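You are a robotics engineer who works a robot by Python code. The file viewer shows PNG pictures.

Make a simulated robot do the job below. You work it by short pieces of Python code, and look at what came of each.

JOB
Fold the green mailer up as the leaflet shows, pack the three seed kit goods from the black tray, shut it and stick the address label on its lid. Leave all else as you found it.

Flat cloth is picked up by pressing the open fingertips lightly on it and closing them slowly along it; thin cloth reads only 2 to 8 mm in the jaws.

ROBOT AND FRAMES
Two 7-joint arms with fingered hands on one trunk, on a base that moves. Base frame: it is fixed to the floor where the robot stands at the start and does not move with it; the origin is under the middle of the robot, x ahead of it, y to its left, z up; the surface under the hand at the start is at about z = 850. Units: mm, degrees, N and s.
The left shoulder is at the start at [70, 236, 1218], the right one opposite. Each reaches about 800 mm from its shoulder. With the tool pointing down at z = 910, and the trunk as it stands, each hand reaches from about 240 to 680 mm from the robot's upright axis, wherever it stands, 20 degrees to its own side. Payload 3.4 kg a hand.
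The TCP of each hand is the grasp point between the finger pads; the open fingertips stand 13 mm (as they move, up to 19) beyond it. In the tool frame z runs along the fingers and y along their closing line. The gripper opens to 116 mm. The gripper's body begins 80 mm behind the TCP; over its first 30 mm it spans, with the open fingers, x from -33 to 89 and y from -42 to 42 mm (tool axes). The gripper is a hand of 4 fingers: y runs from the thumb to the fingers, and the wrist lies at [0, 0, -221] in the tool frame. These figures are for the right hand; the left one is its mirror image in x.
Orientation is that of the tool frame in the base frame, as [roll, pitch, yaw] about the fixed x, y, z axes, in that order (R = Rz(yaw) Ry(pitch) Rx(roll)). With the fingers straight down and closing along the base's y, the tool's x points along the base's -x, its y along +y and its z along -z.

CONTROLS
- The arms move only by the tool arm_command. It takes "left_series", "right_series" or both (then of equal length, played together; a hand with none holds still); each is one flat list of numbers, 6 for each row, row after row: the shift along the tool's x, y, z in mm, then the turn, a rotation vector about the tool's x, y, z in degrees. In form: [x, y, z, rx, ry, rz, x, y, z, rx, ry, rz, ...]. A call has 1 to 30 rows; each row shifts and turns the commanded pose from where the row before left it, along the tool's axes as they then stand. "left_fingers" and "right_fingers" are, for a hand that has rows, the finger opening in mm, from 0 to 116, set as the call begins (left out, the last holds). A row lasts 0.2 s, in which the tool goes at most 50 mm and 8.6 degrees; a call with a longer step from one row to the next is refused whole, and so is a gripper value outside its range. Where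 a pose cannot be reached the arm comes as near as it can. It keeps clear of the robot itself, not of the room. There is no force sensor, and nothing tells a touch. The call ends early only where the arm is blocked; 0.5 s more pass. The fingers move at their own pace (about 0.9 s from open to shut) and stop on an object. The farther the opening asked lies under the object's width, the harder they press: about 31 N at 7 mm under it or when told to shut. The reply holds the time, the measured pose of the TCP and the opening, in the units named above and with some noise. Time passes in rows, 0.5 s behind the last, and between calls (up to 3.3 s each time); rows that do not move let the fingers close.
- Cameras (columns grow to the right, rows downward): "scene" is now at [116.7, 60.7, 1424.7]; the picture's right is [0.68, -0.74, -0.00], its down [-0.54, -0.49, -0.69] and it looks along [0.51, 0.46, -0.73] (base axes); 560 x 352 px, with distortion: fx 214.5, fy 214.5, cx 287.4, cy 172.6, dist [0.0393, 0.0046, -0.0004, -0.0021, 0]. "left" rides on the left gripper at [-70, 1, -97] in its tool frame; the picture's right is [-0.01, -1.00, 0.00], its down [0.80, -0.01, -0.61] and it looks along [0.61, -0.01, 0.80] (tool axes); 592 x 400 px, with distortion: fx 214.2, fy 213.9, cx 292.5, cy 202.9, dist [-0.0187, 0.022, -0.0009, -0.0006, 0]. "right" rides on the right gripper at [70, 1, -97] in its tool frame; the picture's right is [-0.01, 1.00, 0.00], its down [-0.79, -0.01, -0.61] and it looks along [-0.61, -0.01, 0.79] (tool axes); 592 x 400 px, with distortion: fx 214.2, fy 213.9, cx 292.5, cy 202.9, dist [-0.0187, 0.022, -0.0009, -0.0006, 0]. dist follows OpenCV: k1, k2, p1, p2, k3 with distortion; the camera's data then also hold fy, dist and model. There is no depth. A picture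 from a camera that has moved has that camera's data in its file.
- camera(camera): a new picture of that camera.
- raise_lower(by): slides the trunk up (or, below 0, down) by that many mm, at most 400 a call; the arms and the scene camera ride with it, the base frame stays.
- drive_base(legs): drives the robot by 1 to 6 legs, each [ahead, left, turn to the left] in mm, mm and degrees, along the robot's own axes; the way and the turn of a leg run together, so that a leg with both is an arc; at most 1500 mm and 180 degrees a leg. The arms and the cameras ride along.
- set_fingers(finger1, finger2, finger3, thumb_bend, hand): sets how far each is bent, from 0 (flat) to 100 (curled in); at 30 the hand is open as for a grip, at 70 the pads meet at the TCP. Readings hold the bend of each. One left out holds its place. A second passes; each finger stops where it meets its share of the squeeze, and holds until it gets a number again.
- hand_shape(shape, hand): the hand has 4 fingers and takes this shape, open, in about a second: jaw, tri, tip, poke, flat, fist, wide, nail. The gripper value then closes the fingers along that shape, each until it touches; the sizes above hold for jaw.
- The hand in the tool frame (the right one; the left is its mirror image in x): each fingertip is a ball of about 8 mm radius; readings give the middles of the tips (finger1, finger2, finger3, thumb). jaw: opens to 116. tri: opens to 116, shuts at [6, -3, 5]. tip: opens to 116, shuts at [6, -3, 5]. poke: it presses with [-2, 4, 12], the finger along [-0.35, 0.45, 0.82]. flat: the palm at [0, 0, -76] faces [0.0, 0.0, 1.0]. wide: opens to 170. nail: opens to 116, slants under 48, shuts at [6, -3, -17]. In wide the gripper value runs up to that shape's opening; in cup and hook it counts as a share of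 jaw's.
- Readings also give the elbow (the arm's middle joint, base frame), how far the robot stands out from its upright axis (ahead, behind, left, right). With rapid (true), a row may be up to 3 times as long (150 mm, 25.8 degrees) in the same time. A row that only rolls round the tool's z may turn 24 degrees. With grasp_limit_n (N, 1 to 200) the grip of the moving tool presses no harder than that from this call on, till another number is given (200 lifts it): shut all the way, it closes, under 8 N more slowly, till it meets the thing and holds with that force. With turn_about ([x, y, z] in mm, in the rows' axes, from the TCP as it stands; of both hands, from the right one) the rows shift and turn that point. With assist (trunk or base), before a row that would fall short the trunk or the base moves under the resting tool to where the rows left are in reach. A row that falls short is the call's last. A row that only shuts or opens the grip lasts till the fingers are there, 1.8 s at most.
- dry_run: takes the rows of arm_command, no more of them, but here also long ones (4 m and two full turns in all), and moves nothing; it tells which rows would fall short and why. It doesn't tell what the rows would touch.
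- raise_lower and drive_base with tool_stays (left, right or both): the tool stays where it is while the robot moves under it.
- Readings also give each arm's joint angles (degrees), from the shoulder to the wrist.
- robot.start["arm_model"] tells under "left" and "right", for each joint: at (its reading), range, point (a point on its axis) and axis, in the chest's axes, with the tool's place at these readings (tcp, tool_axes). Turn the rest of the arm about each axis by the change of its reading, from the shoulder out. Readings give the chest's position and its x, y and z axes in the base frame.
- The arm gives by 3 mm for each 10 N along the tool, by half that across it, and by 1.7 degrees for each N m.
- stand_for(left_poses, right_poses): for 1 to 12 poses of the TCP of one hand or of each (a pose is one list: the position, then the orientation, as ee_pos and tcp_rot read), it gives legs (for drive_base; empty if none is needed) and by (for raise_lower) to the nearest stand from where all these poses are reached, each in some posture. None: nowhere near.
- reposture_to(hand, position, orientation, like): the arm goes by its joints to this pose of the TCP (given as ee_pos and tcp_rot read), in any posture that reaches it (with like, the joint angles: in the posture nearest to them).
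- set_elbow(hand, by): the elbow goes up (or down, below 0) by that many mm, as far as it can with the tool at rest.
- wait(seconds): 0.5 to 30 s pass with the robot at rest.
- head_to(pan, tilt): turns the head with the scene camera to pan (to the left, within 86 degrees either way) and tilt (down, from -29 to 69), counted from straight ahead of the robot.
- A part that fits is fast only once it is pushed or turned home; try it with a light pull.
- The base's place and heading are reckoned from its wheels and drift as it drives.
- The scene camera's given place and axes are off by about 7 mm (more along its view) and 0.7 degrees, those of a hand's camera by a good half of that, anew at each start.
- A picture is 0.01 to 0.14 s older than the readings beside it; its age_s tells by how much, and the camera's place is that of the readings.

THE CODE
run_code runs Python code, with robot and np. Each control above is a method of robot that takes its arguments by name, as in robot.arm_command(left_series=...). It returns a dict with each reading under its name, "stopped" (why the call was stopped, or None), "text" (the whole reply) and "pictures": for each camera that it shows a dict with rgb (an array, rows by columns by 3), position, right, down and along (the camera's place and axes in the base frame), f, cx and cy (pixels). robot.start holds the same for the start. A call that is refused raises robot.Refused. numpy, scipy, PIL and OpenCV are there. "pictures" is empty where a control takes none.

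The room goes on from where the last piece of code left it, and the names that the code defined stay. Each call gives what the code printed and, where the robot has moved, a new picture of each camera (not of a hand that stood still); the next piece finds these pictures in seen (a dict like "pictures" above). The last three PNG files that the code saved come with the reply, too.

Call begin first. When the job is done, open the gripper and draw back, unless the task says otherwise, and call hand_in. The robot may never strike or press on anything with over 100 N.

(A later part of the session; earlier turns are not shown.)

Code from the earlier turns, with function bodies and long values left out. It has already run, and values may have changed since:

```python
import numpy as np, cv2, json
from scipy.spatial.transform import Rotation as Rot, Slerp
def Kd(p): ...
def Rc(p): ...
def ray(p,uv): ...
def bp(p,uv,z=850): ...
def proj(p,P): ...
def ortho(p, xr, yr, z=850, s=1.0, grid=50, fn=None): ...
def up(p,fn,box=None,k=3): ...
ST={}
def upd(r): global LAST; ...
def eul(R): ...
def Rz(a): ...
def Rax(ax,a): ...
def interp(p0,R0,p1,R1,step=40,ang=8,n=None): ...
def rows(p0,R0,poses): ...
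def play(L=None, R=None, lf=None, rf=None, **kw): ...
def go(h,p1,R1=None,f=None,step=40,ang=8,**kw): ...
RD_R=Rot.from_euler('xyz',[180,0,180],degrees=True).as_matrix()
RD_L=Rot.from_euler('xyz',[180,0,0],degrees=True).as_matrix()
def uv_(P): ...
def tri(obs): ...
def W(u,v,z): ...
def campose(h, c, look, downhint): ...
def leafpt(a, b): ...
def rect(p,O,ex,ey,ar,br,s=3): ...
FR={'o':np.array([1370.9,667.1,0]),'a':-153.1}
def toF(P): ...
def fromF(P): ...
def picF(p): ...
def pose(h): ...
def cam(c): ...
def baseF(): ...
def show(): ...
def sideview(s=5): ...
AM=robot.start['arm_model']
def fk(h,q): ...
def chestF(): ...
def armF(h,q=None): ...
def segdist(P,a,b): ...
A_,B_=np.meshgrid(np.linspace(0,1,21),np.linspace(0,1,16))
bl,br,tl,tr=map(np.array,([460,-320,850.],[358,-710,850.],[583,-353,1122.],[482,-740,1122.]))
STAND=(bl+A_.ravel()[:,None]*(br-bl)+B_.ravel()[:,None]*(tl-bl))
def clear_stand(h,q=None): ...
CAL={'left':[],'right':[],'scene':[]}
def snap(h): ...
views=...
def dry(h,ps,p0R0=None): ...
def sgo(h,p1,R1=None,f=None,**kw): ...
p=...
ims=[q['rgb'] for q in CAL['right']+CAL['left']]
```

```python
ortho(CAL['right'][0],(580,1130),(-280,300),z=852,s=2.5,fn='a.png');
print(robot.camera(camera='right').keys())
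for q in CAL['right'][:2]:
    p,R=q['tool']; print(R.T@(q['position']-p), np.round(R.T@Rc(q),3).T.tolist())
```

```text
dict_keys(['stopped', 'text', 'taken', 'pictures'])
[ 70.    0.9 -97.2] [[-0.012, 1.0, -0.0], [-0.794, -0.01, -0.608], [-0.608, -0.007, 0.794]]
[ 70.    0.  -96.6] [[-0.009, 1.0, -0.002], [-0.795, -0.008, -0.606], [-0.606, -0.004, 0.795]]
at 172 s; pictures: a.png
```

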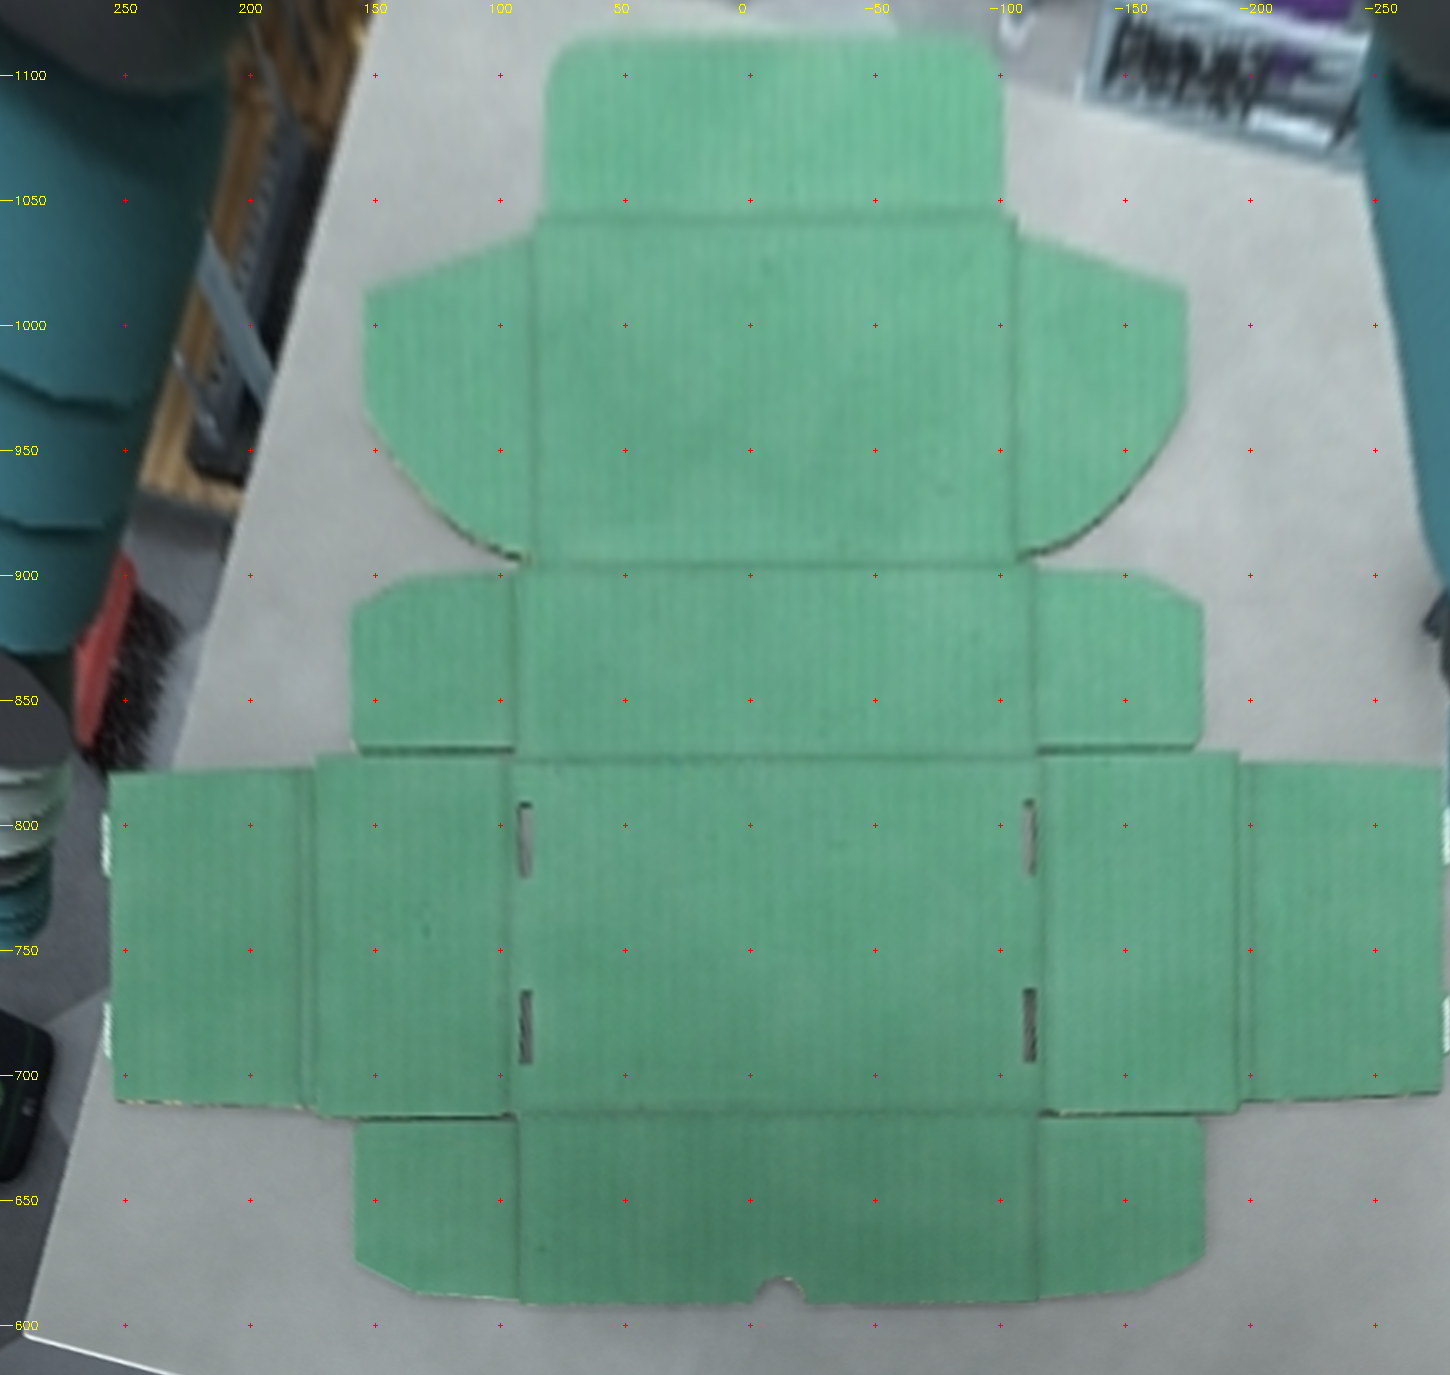

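```python
from scipy.optimize import least_squares
def pix2F(c,r): return [1130-r/2.5,300-c/2.5]
feats=[pix2F(*x) for x in [(525,840),(525,1025),(1029,838),(1029,1025),(780,1285),(355,1262),(1205,1255),(357,1120),(1203,1115),(355,750),(1200,748),(352,605),(1203,603),(113,1100),(110,775),(1440,1093),(1440,768),(525,562),(1025,558),(365,293),(1187,290),(540,230),(1012,228)]]
def green(im):
    f=im.astype(np.float32)+1; return np.clip(((f[...,1]-f[...,0])/f[...,1])/0.3,0,1).astype(np.float32)
def patch(q,xy,half,z=852,s=2):
    im=rect(q,np.array([xy[0],xy[1],z]),np.array([1.,0,0]),np.array([0,1.,0]),(-half,half+1e-6),(-half,half+1e-6),s)
    return im
ref=CAL['right'][0]
obs=[]
views=[(h,q) for h in CAL for q in CAL[h]]
for vi,(h,q) in enumerate(views):
    n=0
    for fi,xy in enumerate(feats):
        if h=='scene' and fi<5: continue
        half=16 if fi!=4 else 13
        if fi<4: half=19
        t=patch(ref,xy,half); sr=10 if h!='scene' else 34
        im=patch(q,xy,half+sr)
        c=proj(q,[[xy[0]+a,xy[1]+b,852] for a in(-half,half) for b in(-half,half)])
        H,Wd=q['rgb'].shape[:2]
        if (c<2).any() or (c[:,0]>Wd-3).any() or (c[:,1]>H-3).any(): continue
        m=cv2.matchTemplate(green(im),green(t),cv2.TM_CCOEFF_NORMED)
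        _,mx,_,loc=cv2.minMaxLoc(m)
        if mx<(0.8 if fi>4 else 0.7) or min(loc)==0 or max(loc)==m.shape[0]-1: continue
        P=[xy[0]+loc[0]/2-sr,xy[1]+loc[1]/2-sr,852]
        obs.append((vi,fi,proj(q,P)[0])); n+=1
    print(h,n,end='; ')
CORR={h:np.zeros(6) for h in CAL}
def corr(q,c):
    R=Rc(q); U,_,Vt=np.linalg.svd(R); R=U@Vt
    r=dict(q); r['position']=q['position']+R@c[:3]; R2=R@Rot.from_rotvec(np.radians(c[3:])).as_matrix()
    r['right'],r['down'],r['along']=R2.T
    return r
nf=len(feats);nv=len(views)
def unpack(x): return {h:x[6*i:6*i+6] for i,h in enumerate(CAL)},x[18],x[19:19+2*nf].reshape(-1,2),x[19+2*nf:].reshape(-1,6)
def res(x):
    C,z,P,V=unpack(x); out=[]
    qs=[corr(q,C[h]+V[i]) for i,(h,q) in enumerate(views)]
    for vi,fi,uv in obs: out+=list((proj(qs[vi],[*P[fi],z])[0]-uv)/0.5)
    for h in C: out+=list(C[h][:3]/(4 if h!='scene' else 8))+list(C[h][3:]/(0.5 if h!='scene' else .8))
    out+=list((V/np.array([.5,.5,.5,.1,.1,.1])).ravel())+list(((P-feats)/30).ravel())
    return np.array(out)
x0=np.r_[np.zeros(18),852,np.ravel(feats),np.zeros(6*nv)]
sol=least_squares(res,x0,loss='soft_l1',max_nfev=30)
C,z,P,V=unpack(sol.x)
np.set_printoptions(precision=2)
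print(C,z); print('rms px',np.sqrt(np.mean(res(sol.x)[:2*len(obs)]**2))*0.5, np.median(abs(res(sol.x)[:2*len(obs)]))*.5); print(P)
np.set_printoptions(precision=1)
```

```text
left 17; left 9; left 15; left 10; left 14; right 23; right 13; right 12; right 12; right 18; scene 16; scene 17; {'left': array([ 1.27, -0.38,  0.21, -0.19, -0.06, -0.05]), 'right': array([ 3.27, -3.41, -1.5 ,  0.17,  0.12, -0.12]), 'scene': array([ 9.01, -0.78, -5.  ,  0.02,  0.38, -0.1 ])} 848.621494303526
rms px 0.7253150965802215 0.10780176506118266
[[ 789.99   94.54]
 [ 716.33   94.39]
 [ 791.51 -107.84]
 [ 716.95 -108.42]
 [ 611.54   -8.76]
 [ 620.42  162.52]
 [ 624.55 -179.68]
 [ 677.81  161.7 ]
 [ 681.22 -178.8 ]
 [ 826.18  163.31]
 [ 828.   -176.18]
 [ 884.32  164.28]
 [ 885.95 -177.22]
 [ 684.99  259.94]
 [ 813.89  259.91]
 [ 690.08 -273.81]
 [ 820.55 -272.99]
 [ 902.37   95.49]
 [ 904.71 -106.63]
 [1007.91  159.59]
 [1010.8  -170.09]
 [1034.45   89.59]
 [1035.27  -99.52]]
at 172 s; pictures: none, as the robot has not moved
```

```python
CORR=C
def snap(h):
    r=robot.camera(camera=h); return corr(picF(r['pictures'][h]),CORR[h])
def sn(h): return corr(picF(seen[h]),CORR[h])
CQ=[corr(q,C[h]+V[i]) for i,(h,q) in enumerate(views)]
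BX={'c':np.array([753.7,-6.8,847.0]),'a':0.25}
def B(x,y=None,z=None):
    P=np.array(x,float) if y is None else np.array([x,y,z],float)
    return P@Rz(BX['a']).T+BX['c']
def toB(P): return (np.array(P,float)-BX['c'])@Rz(BX['a'])
def picB(q):
    r=dict(q); r['position']=toB(q['position'])
    for k in('right','down','along'): r[k]=q[k]@Rz(BX['a'])
    return r
ortho(picB(CQ[1]),(-160,160),(-20,290),z=1.6,s=4,grid=20,fn='a.png');
ortho(picB(CQ[8]),(50,380),(-200,120),z=1.6,s=4,grid=20,fn='b.png');
up(CQ[6],'c.png',box=(60,0,400,260),k=4)
```

```text
at 172 s; pictures: a.png, b.png, c.png
```

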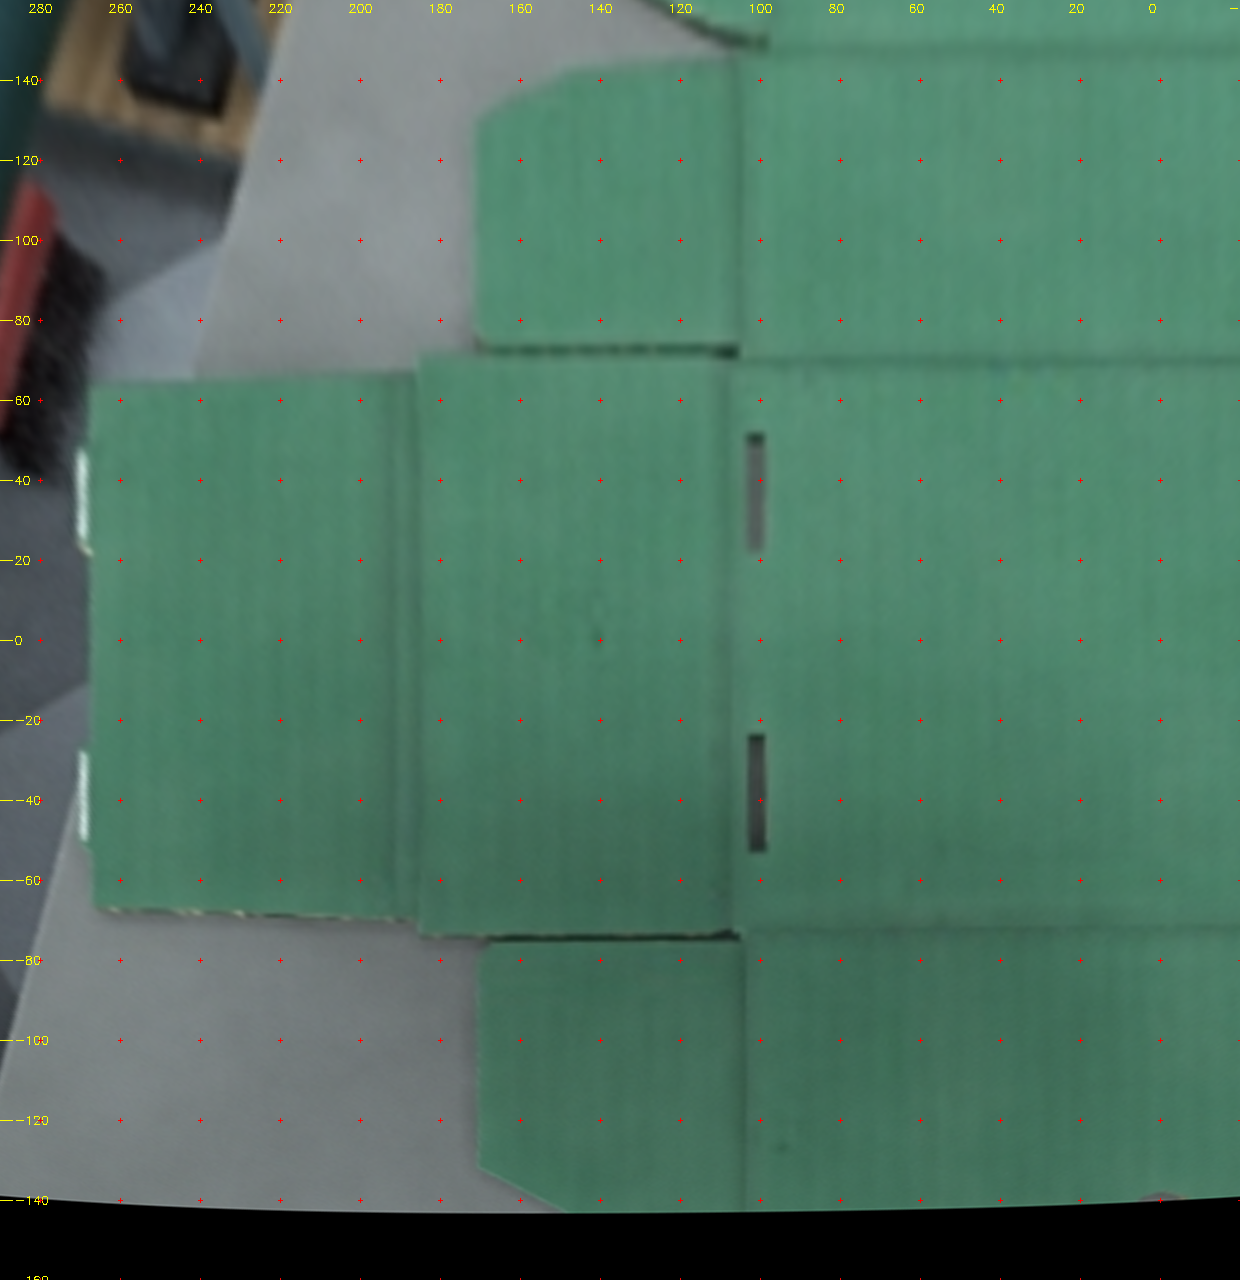

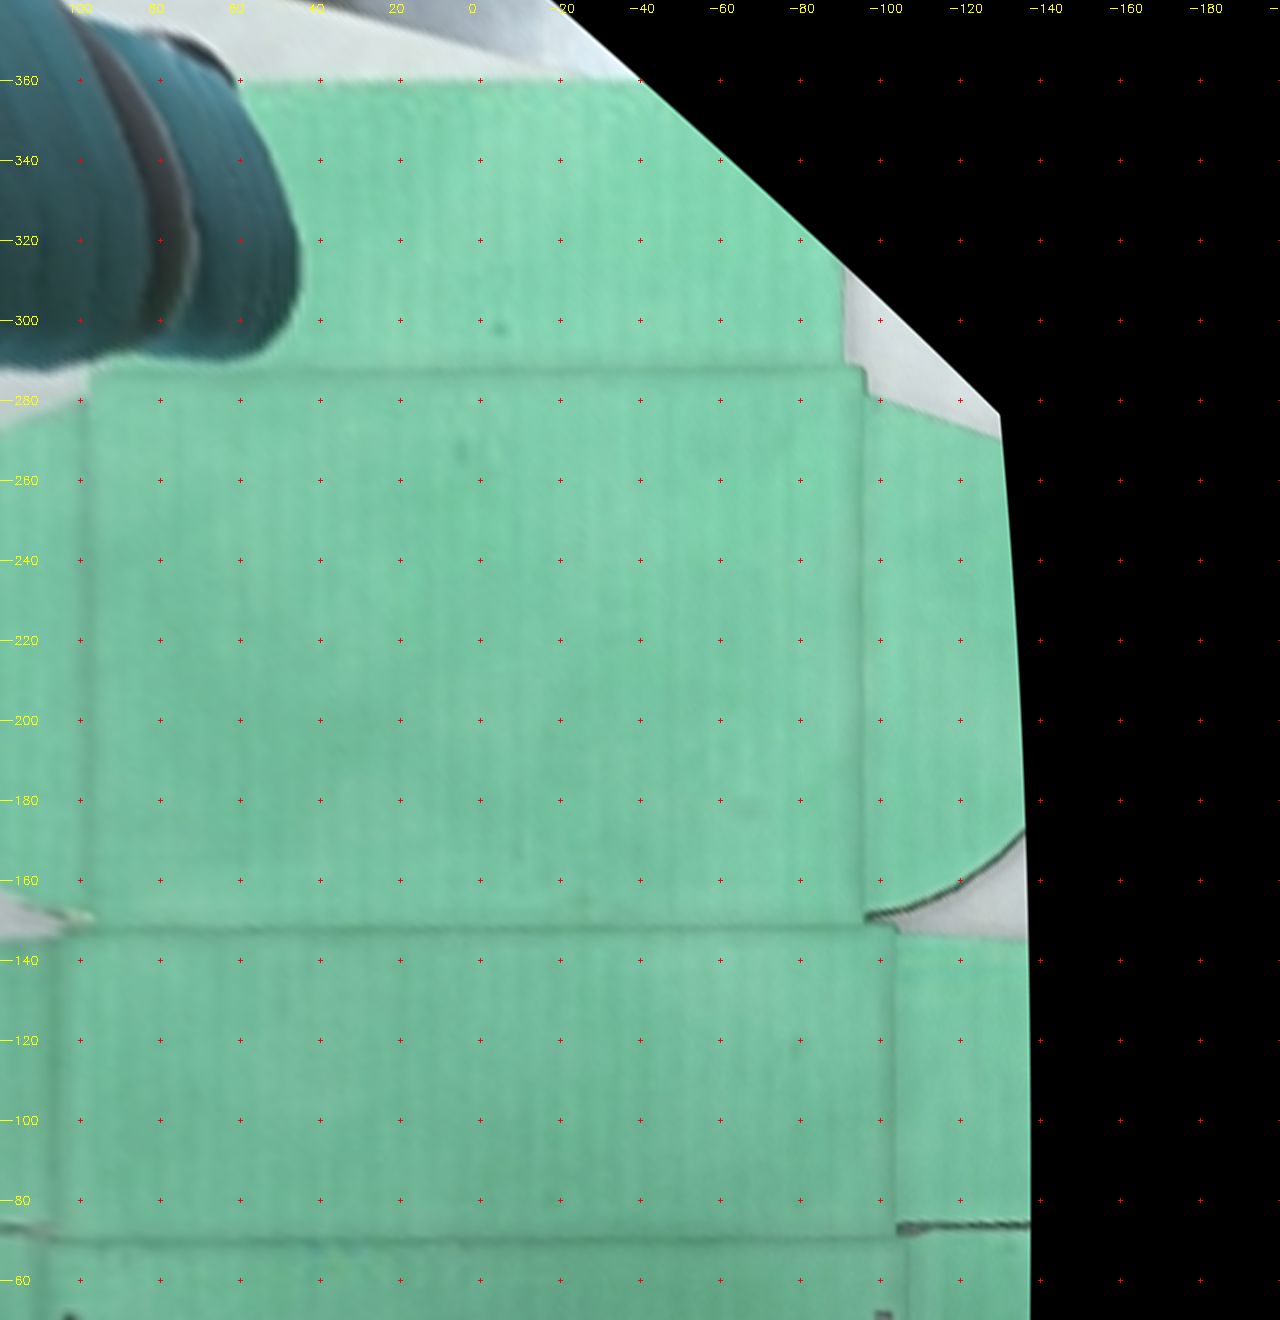

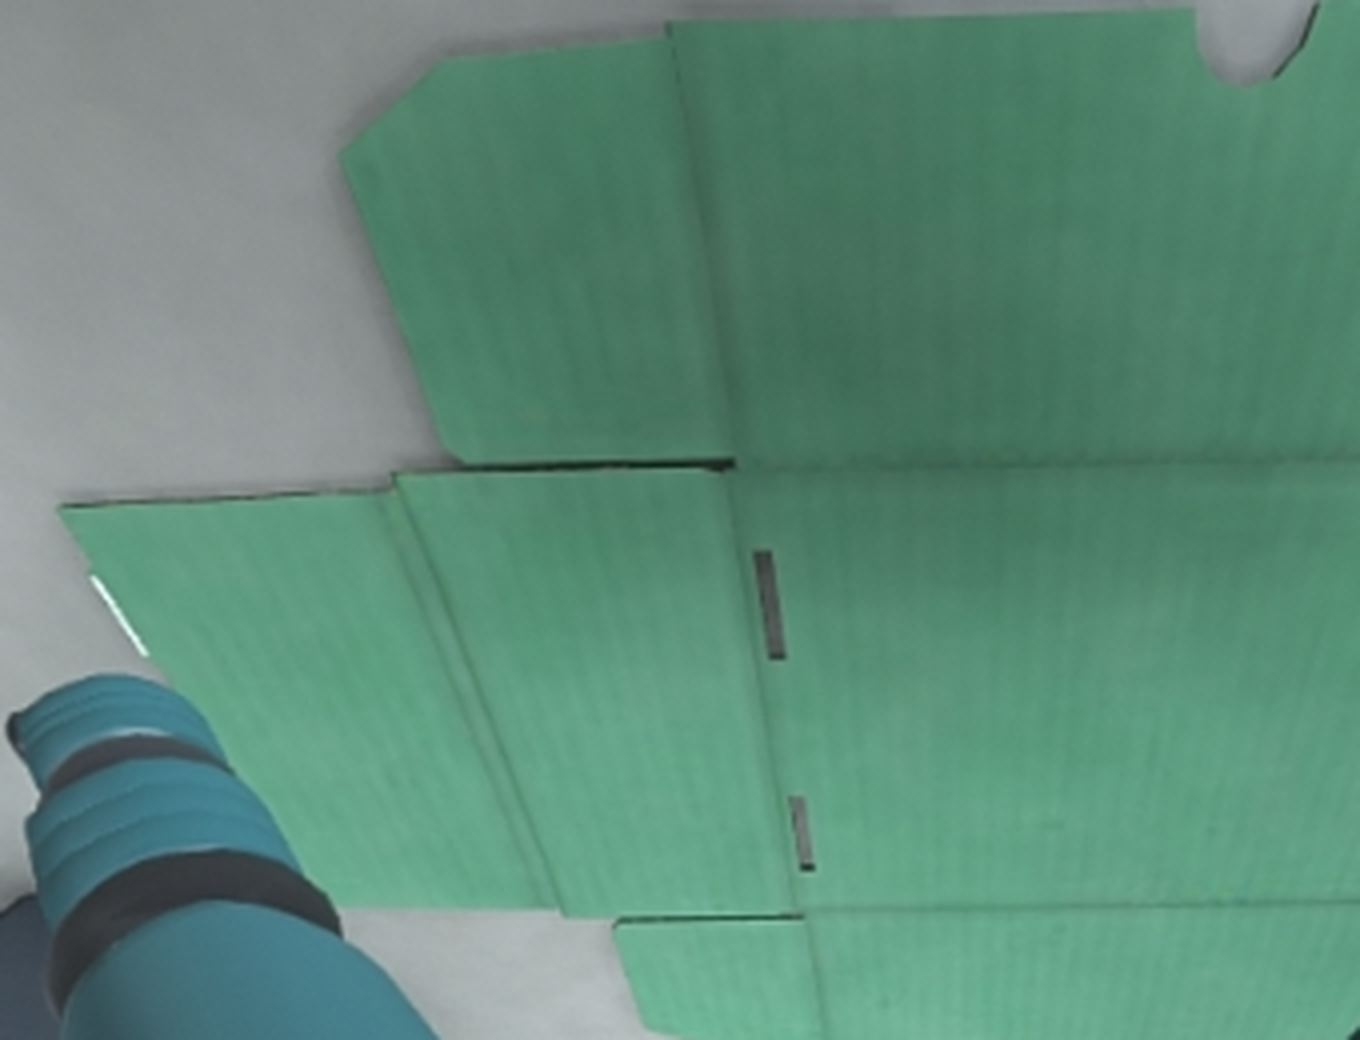

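```python
for fi in range(nf):
    o=[(CQ[vi],uv) for vi,f,uv in obs if f==fi and vi<10]
    X,e=tri(o); print(fi,len(o),toB(X),round(float(np.abs(e).max()),1))
p,R=campose('left',B(-260,60,30),[1,-0.1,-0.1],[0,0,1])
print(p,eul(R),dry('left',[(p,R)]))
p,R=campose('left',B(-120,330,25),[0.2,-1,-0.1],[0,0,1])
print(p,eul(R),dry('left',[(p,R)]))
```

```text
0 10 [ 36.9 101.3   1.1] 0.6
1 10 [-36.8 101.4   1.2] 2.4
2 7 [  37.5 -101.4    1.3] 0.4
3 8 [ -37.3 -101.3    2.1] 0.6
4 6 [-142.1   -1.2    2.4] 0.3
5 6 [-132.5  169.8    1.9] 0.1
6 5 [-130.  -171.9    2.3] 0.3
7 7 [-75.2 168.9   1.4] 0.4
8 5 [ -73.2 -172.     1.2] 0.3
9 9 [ 73.4 169.9   1.4] 0.3
10 6 [  73.4 -169.7    1.8] 0.3
11 9 [131.  170.3   2.2] 0.3
12 6 [ 130.9 -170.6    2.4] 0.1
13 6 [-67.6 267.1   1.5] 0.2
14 6 [ 61.5 266.7   1.9] 1.1
15 4 [ -65.1 -265.9    2.6] 0.2
16 1 [-117.1  -41.3  235.1] 0.0
17 9 [150.1 102.    0.3] 1.2
18 8 [ 151.2 -100.7    0.7] 0.6
19 4 [254.9 165.1   1.9] 0.4
20 4 [ 256.4 -164.3    1.6] 0.2
21 3 [281.9  95.    0.9] 0.1
22 4 [282.5 -94.5   0.9] 0.4
[611.6  41.3 861.9] [180.  -47.   -5.7] left hand would fall short: row 1 (row 1: joint 5, 7 at its end (1 is at the shoulder); short by 148.0 mm and 14.0 degrees; another posture of the arm reaches the last pose; with assist the robot looks for a place from which the rows are in reach)
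[656.5 206.5 857.1] [-180.   -47.   -78.7] every row is in reach
at 172 s; pictures: scene
```

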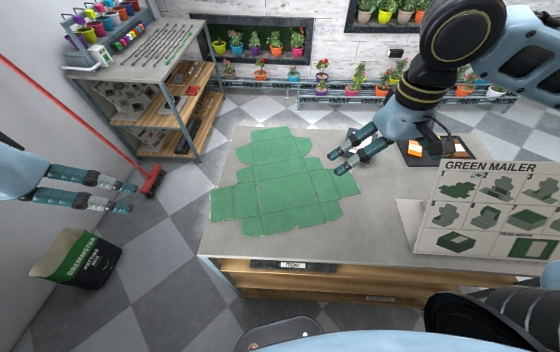

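```python
upd(robot.hand_shape(shape='jaw',hand='left'))
sgo('left',B(0,60,120),Rz(-90)@RD_L,f=60)
L=[]
for i in range(6):
    upd(robot.wait(seconds=0.5)); L.append(np.r_[toB(pose('left')[0]),eul(Rz(-90).T@pose('left')[1]@RD_L.T)])
print(np.array(L))
L=[]
for i in range(8):
    s=1 if i%2==0 else -1
    upd(robot.arm_command(left_series=[0,20*s,10*s,0,0,0]*2)); L.append(np.r_[toB(pose('left')[0]),eul(Rz(-90).T@pose('left')[1]@RD_L.T),ST['chest position'][2]])
print(np.array(L))
```

```text
left at [751.8  52.1 966.4] err [-1.6 -1.1 -0.6] rot err [-0.1  0.1 -0. ] w 60.0
[[ -1.5  58.6 119.6  -0.   -0.1  -0. ]
 [ -1.7  58.4 119.6  -0.1  -0.1  -0.1]
 [ -1.5  58.4 119.6  -0.1  -0.1  -0. ]
 [ -1.5  58.4 119.6  -0.1  -0.1  -0. ]
 [ -1.5  58.4 119.6  -0.1  -0.1  -0. ]
 [ -1.5  58.4 119.6  -0.1  -0.1  -0. ]]
[[ -41.8   58.5  100.9    0.1   -0.2   -0.1 1305.8]
 [  -1.4   59.7  119.9   -0.2   -0.1   -0.2 1305.8]
 [ -41.7   58.5  100.6    0.2   -0.2   -0.1 1305.8]
 [  -2.9   58.1  120.5   -0.2   -0.2   -0.2 1305.8]
 [ -43.4   58.4  100.2    0.1   -0.1   -0.2 1305.8]
 [  -2.3   58.5  120.4   -0.2   -0.2   -0.1 1305.8]
 [ -42.5   59.6  100.     0.1   -0.2   -0.1 1309.7]
 [  -2.1   59.6  119.6   -0.2   -0.2   -0.1 1309.6]]
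at 187 s; pictures: scene, left
```

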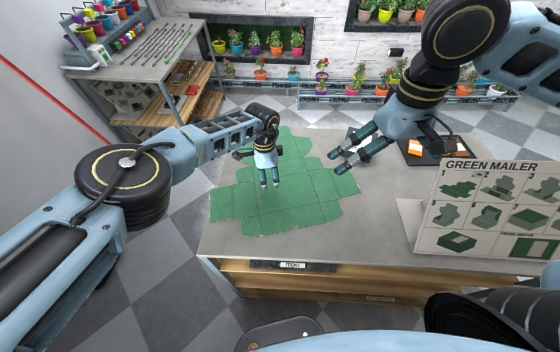

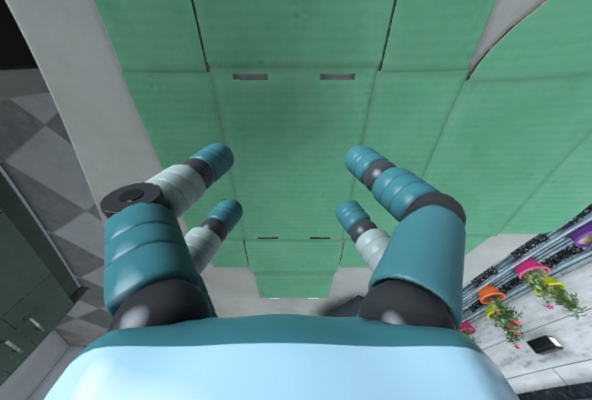

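```python
CMD={}
def sync(*hs,n=2):
    ps={h:[] for h in hs}
    for i in range(n):
        upd(robot.wait(seconds=0.5))
        for h in hs: ps[h].append(pose(h))
    for h in hs:
        CMD[h]=(np.mean([p for p,R in ps[h]],0),Rot.from_matrix([R for p,R in ps[h]]).mean().as_matrix())
def RB(): return Rz(BX['a'])
def poseB(h):
    p,R=pose(h); return toB(p),RB().T@R
def cmdB(h):
    p,R=CMD[h]; return toB(p),RB().T@R
def tipsB(h):
    p,R=poseB(h); return np.array(ST[h+'_fingertips'])@R.T+p
class Short(Exception): pass
def dense(h,way,step,ang):
    p0,R0=cmdB(h); out=[]
    for w in way:
        p1=np.array(w[0],float); R1=R0 if (len(w)<2 or w[1] is None) else w[1]
        out+=interp(p0,R0,p1,R1,step,ang); p0,R0=p1,R1
    return out
def run(L=None,R=None,lf=None,rf=None,check=True,quiet=False,**kw):
    # L,R dense lists of (p,R) in the box frame
    n=max(len(L or []),len(R or []))
    S={}
    for h,X in(('left',L),('right',R)):
        if X is not None:
            X=list(X)+[X[-1]]*(n-len(X)); S[h]=[(B(p),RB()@Rm) for p,Rm in X]
    for i in range(0,n,30):
        a={}
        for h in S: a[h+'_series']=rows(*CMD[h],S[h][i:i+30])
        if check:
            t=robot.dry_run(**a)['text']
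            if 'every row is in reach' not in t: raise Short('dry: '+t[:600])
        a.update(kw)
        if lf is not None: a['left_fingers']=lf
        if rf is not None: a['right_fingers']=rf
        r=upd(robot.arm_command(**a))
        for h in S: CMD[h]=S[h][min(i+29,n-1)]
        bad=[l for l in r['text'].split('\n') if 'out of reach' in l or 'blocked' in l or 'short' in l]
        if r['stopped'] or bad:
            for h in S: CMD[h]=pose(h)
            raise Short(str(r['stopped'])+' '+str(bad))
    if not quiet:
        for h in S: rep(h)
    return r
def rep(h):
    p,R=poseB(h); pc,Rcm=cmdB(h)
    print(h,'at',p,'err',p-pc,'rot',np.degrees(Rot.from_matrix(R@Rcm.T).as_rotvec()),'w',ST[h+'_gripper_width'],('stand %d'%clear_stand(h)) if h=='right' else '')
def mv(h,*way,f=None,step=40,ang=8,**kw):
    ps=dense(h,way,step,ang)
    return run(L=ps,lf=f,**kw) if h=='left' else run(R=ps,rf=f,**kw)
def mv2(wl,wr,lf=None,rf=None,step=40,ang=8,**kw):
    return run(L=dense('left',wl,step,ang),R=dense('right',wr,step,ang),lf=lf,rf=rf,**kw)
def grip(h,w,n=3,**kw):
    return mv(h,*[(cmdB(h)[0],None)]*n,f=w,check=False,**kw)
sync('left','right')
RL=Rz(-90)@RD_L
mv('left',([30,60,24],RL))
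for z in [20,18,17,16,15,14,13,12,11]:
    mv('left',([30,60,z],RL),quiet=True)
    p,R=poseB('left'); print(z,p,np.array(ST['left_fingertips'])[:,1:].ravel(),tipsB('left')[:,2])
    if p[2]-z>2.2: break
```

```text
Traceback (most recent call last):
  File "code27", line 61, in <module>
    mv('left',([30,60,24],RL))
    ~~^^^^^^^^^^^^^^^^^^^^^^^^
  File "code27", line 54, in mv
    return run(L=ps,lf=f,**kw) if h=='left' else run(R=ps,rf=f,**kw)
           ~~~^^^^^^^^^^^^^^^^
  File "code27", line 36, in run
    if 'every row is in reach' not in t: raise Short('dry: '+t[:600])
                                         ^^^^^^^^^^^^^^^^^^^^^^^^^^^^
Short: dry: left hand would fall short: row 1, 2, 3 (row 1: joint 2 at its end (1 is at the shoulder); short by 10.0 mm and 0.0 degrees; no clear posture reaches the last pose from here; it does with the base 71.0 mm ahead and -71.0 to the left; it does with the tool turned by [9.0, 29.0, 0.0] degrees about the base axes; with assist the robot looks for a place from which the rows are in reach)
left fingertips at the last pose, as now bent (base frame): [[739.0, 266.0, 867.0], [722.0, 300.0, 867.0], [654.0, 265.0, 867.0], [671.0, 231.0, 867.0]]
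at 188 s; pictures: scene
```

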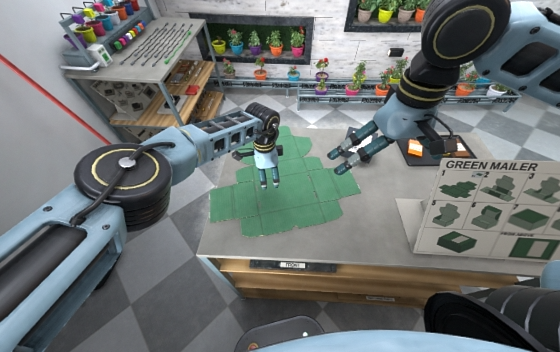

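```python
mv('left',([-120,350,250],Rz(-45)@RD_L))
upd(robot.hand_shape(shape='jaw',hand='right'))
mv('right',([-25,0,120],RD_R),([-25,0,24],RD_R),f=116)
for z in [21,19,18,17,16,15,14,13,12,11,10]:
    mv('right',([-25,0,z],None),quiet=True)
    p,R=poseB('right'); print(z,p,np.array(ST['right_fingertips'])[:,1:].ravel(),tipsB('right')[:,2])
    if p[2]-z>2.5: break
```

```text
left at [-120.5  348.8  249.4] err [-0.5 -1.2 -0.6] rot [-0.1  0.  -0.4] w 60.3 
right at [-25.    3.8  25.3] err [-0.   3.8  1.3] rot [ 0.   0.3 -0. ] w 115.7 stand 128
21 [-25.9   4.   22.4] [ 66.    5.   67.    3.9 -65.7   5.3 -66.    5.5] [17.4 18.5 17.1 16.9]
19 [-26.2   2.3  20.7] [ 66.    5.   67.    3.9 -65.7   5.3 -66.    5.5] [15.7 16.8 15.4 15.2]
18 [-25.5   3.1  19.2] [ 66.    5.   67.    3.9 -65.7   5.3 -66.    5.5] [14.2 15.3 13.9 13.7]
17 [-25.3   2.6  18.8] [ 66.    5.   67.    3.9 -65.7   5.3 -66.    5.5] [13.8 14.9 13.5 13.3]
16 [-25.2   2.8  18.7] [ 66.    5.   67.    3.9 -65.7   5.3 -66.    5.5] [13.7 14.8 13.4 13.2]
at 197 s; pictures: scene, right, left
```

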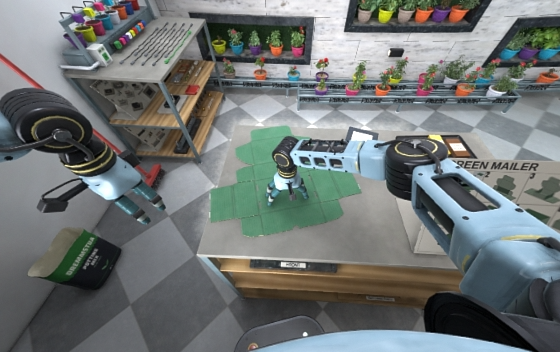

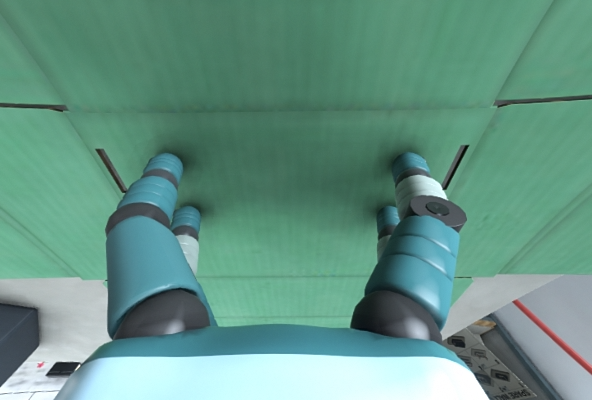

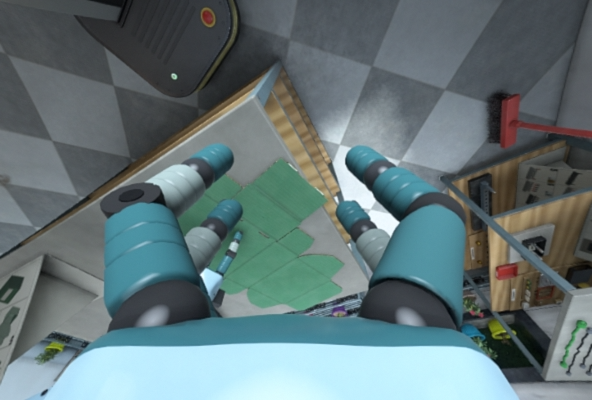

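```python
for z in [15,14,13,12,11]:
    mv('right',([-25,0,z],None),quiet=True)
    p,R=poseB('right'); print(z,p,np.array(ST['right_fingertips'])[:,1:].ravel(),tipsB('right')[:,2],ST['right_bend'])
    if p[2]-z>4.2: break
q=snap('right'); up(q,'a.png',box=(100,80,500,280),k=3)
```

```text
15 [-24.5   3.   18.6] [ 66.5   5.1  67.    3.9 -65.7   5.3 -66.    5.5] [13.5 14.7 13.3 13.1] [30.0, 30.0, 30.0, 30.0]
14 [-24.6   3.   18.4] [ 66.    4.2  67.    3.9 -65.7   5.3 -66.6   3.6] [14.2 14.5 13.1 14.8] [30.0, 29.0, 30.0, 30.0]
at 198 s; pictures: scene, a.png
```

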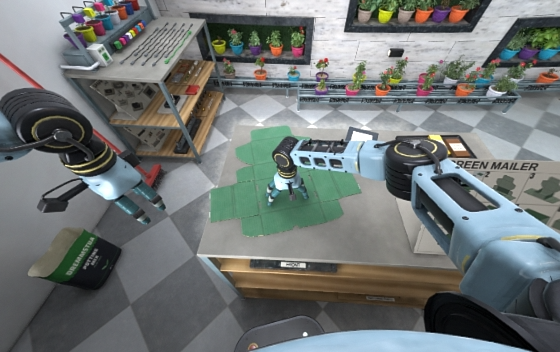

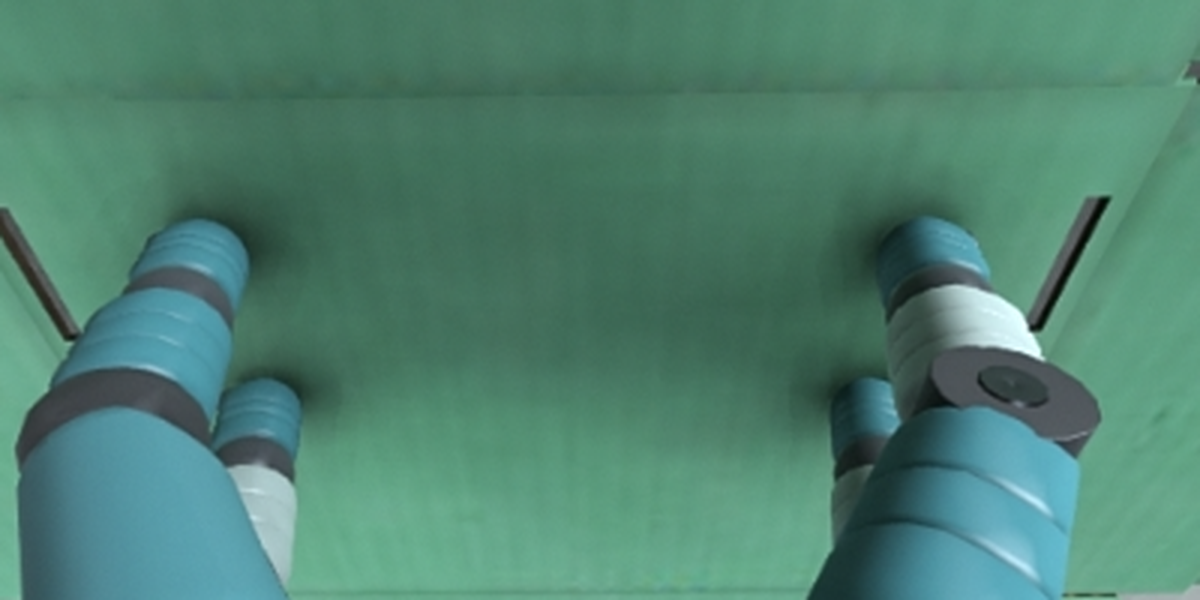

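```python
mv('right',([-25,0,15.0],None),([-75,45,15.0],None),step=6)
print(ST['right_fingertips'])
q=snap('right'); up(q,'a.png',k=1.5)
```

```text
right at [-74.9  48.   18.4] err [0.1 3.  3.4] rot [-0.   0.  -0.1] w 115.4 stand 131
[[19.3, 66.2, 5.0], [-19.1, 66.1, 3.4], [-19.6, -64.8, 4.8], [19.4, -66.1, 5.9]]
at 201 s; pictures: scene, right, a.png
```

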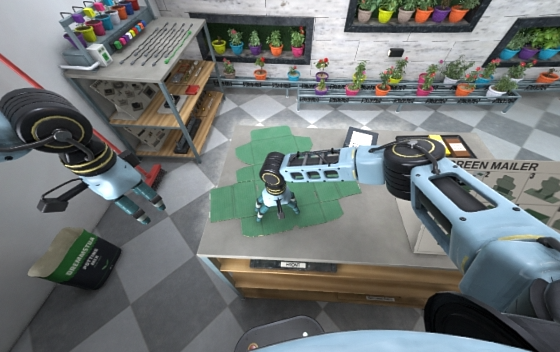

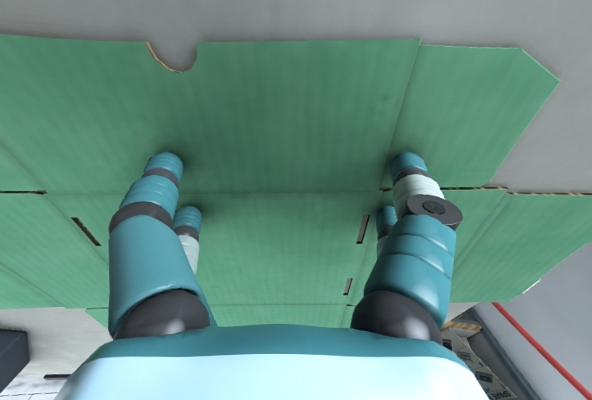

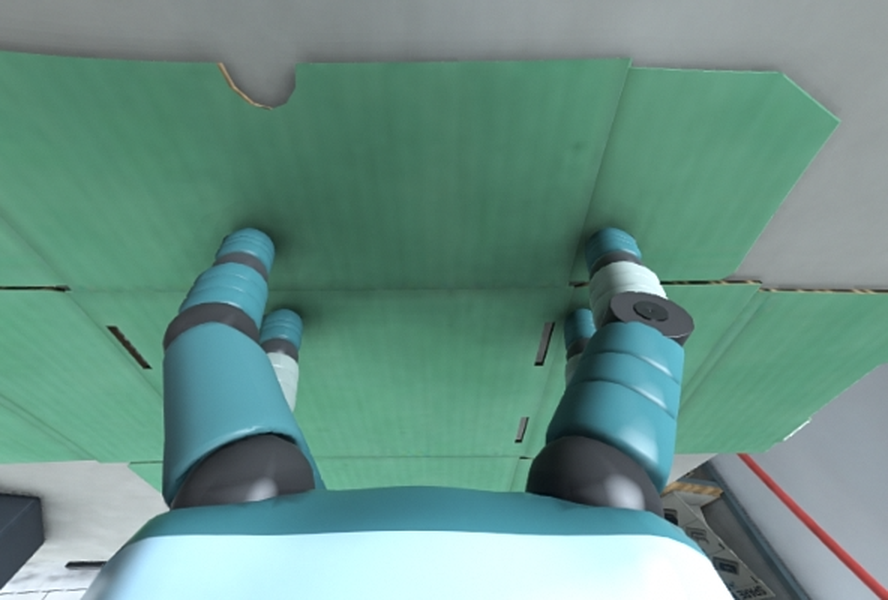

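```python
mv('right',([-75,45,50],None),([-25,0,50],None))
upd(robot.hand_shape(shape='wide',hand='right'))
grip('right',156)
sync('right')
print(ST['right_fingertips'],tipsB('right'))
def touch(h,xy,R,z0,zmin,dz=1.0,thr=2.0,verbose=True):
    mv(h,([xy[0],xy[1],z0],R),quiet=True,step=15)
    mv(h,([xy[0],xy[1],z0],R),quiet=True)
    e0=poseB(h)[0][2]-z0; t0=np.array(ST[h+'_fingertips']); z=z0
    while z>zmin:
        z-=dz; mv(h,([xy[0],xy[1],z],R),quiet=True)
        p=poseB(h)[0]; d=p[2]-z-e0
        dt=(np.array(ST[h+'_fingertips'])-t0)@poseB(h)[1].T
        if verbose: print(round(z,1),'meas',round(p[2],1),'lag',round(d,1),'tips z',tipsB(h)[:,2],'defl',dt[:,2])
        if d+max(0,np.sort(dt[:,2])[-2:].mean()-0.7)>thr: break
    return z
zt=np.mean(np.array(ST['right_fingertips'])[:,2])
z=touch('right',[-25,0],RD_R,zt+17,zt+4,thr=2.2)
```

```text
right at [-25.9   3.3  51.6] err [-0.9  3.3  1.6] rot [ 0.1  0.2 -0.1] w 115.4 stand 125
right at [-25.7   3.4  51.5] err [-0.7  3.4  1.5] rot [ 0.   0.1 -0. ] w 156.5 stand 125
[[19.6, 86.2, -7.7], [-19.5, 86.9, -7.9], [-18.7, -85.6, -6.6], [17.9, -85.7, -7.1]] [[-45.3  89.5  59.1]
 [ -6.2  90.2  59.3]
 [ -7.1 -82.3  58. ]
 [-43.7 -82.4  58.5]]
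8.7 meas 8.3 lag 1.0 tips z [16.  16.2 14.9 15.4] defl [0. 0. 0. 0.]
7.7 meas 8.5 lag 2.2 tips z [16.2 16.4 15.1 15.6] defl [0. 0. 0. 0.]
at 208 s; pictures: scene, right
```

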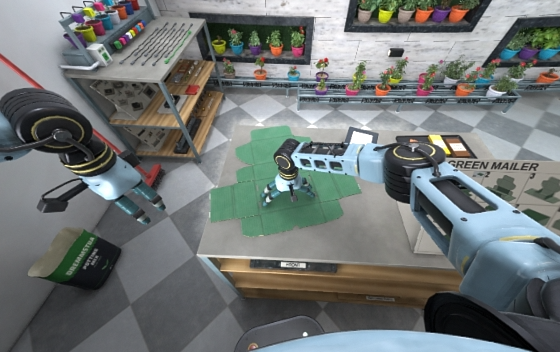

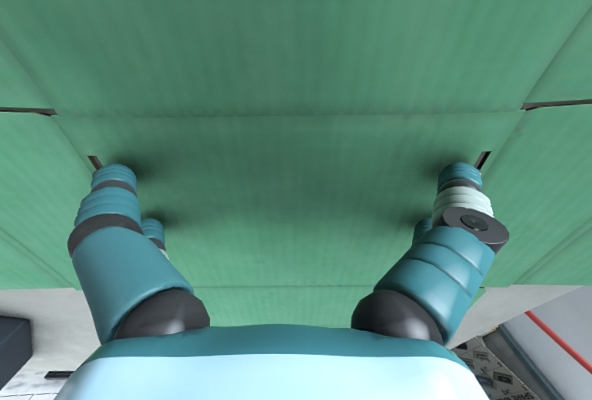

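```python
for z in [6.5,5,3.5,2]:
    mv('right',([-25,0,z],None),quiet=True)
    p,R=poseB('right'); print(z,p,np.array(ST['right_fingertips'])[:,1:].ravel(),tipsB('right')[:,2],ST['right_bend'])
    if p[2]-z>3.0: break
```

```text
6.5 [-24.6  -0.8   5.9] [ 86.2  -7.7  86.9  -7.9 -85.6  -6.6 -85.7  -7.1] [13.6 13.8 12.5 13. ] [7.0, 7.0, 9.0, 21.0]
5 [-24.9  -0.4   6.1] [ 87.   -7.2  86.9  -7.9 -87.3  -7.7 -86.1  -6.5] [13.3 14.  13.8 12.6] [7.0, 7.0, 7.0, 29.0]
3.5 [-24.8  -0.8   5.8] [ 87.   -7.2  86.9  -7.9 -85.6  -7.  -86.2  -8.2] [12.9 13.5 12.9 14.2] [7.0, 7.0, 8.0, 26.0]
2 [-25.3  -0.3   4. ] [ 87.   -7.2  86.9  -7.9 -88.1  -9.7 -88.9  -9. ] [11.5 12.2 13.4 12.7] [7.0, 7.0, 6.0, 17.0]
at 211 s; pictures: scene, right
```

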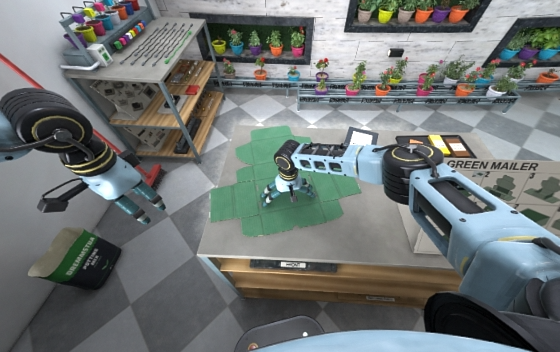

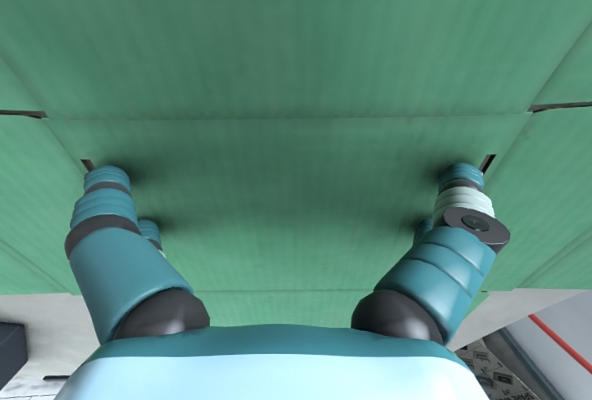

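```python
mv('right',([-42,15,2],None),step=5)
print(ST['right_fingertips'])
```

```text
right at [-40.2  13.2   5.2] err [ 1.8 -1.8  3.2] rot [ 0.2 -0.1 -0.1] w 156.7 stand 127
[[18.5, 84.8, -6.8], [-19.1, 84.3, -7.1], [-18.8, -87.3, -8.6], [18.9, -86.9, -8.2]]
at 213 s; pictures: scene, right
```

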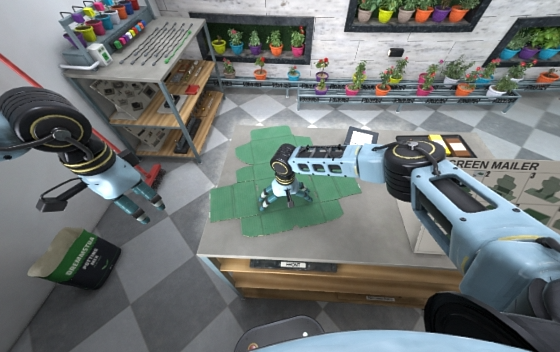

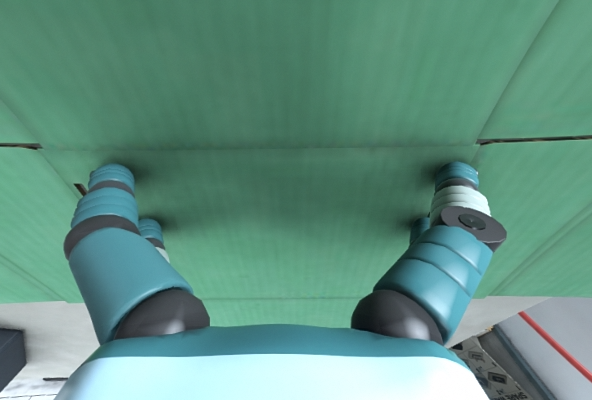

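```python
mv('right',([-40,13,45],None))
upd(robot.hand_shape(shape='jaw',hand='right'))
mv('right',([20,-50,45],RD_R),f=36)
sync('right')
mv('right',([20,-50,24],RD_R),([20,-50,16.3],RD_R),step=8)
print(tipsB('right'))
upd(robot.hand_shape(shape='nail',hand='left'))
def Ry(a): return Rax([0,1,0],a)
def Rx(a): return Rax([1,0,0],a)
Rn=Ry(-10)@RL
NAIL=np.array([0,28,-1.])
def at(pt,R,off): return (np.array(pt,float)-R@np.array(off,float),R)
mv('left',at([-160,60,150],Rn,NAIL),at([-158,55,25],Rn,NAIL),f=46)
sync('left'); rep('left'); print(tipsB('left'))
up(snap('left'),'a.png',k=2)
```

```text
right at [-41.2  11.9  45.6] err [-1.2 -1.1  0.6] rot [ 0.1 -0.1 -0.1] w 156.1 stand 123
right at [ 20.6 -50.6  45.3] err [ 0.6 -0.6  0.3] rot [ 0.2  0.2 -0.1] w 51.8 stand 127
right at [ 19.9 -48.7  19.6] err [-0.1  1.3  3.3] rot [ 0.2 -0.2  0.2] w 36.0 stand 133
[[  1.4 -22.3  15.5]
 [ 39.2 -22.8  16.1]
 [ 39.  -74.1  15.8]
 [  2.  -74.8  14.9]]
left at [-130.6   56.5   29.3] err [-0.4  1.5  0.4] rot [ 0.1 -0.1  0. ] w 46.0 
left at [-130.6   56.5   29.2] err [0. 0. 0.] rot [ 0. -0. -0.] w 46.0 
[[-161.2   75.6   38.2]
 [-161.2   36.9   38.4]
 [-105.9   37.8   47.7]
 [-105.2   75.8   47.4]]
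at 224 s; pictures: scene, right, left, a.png
```

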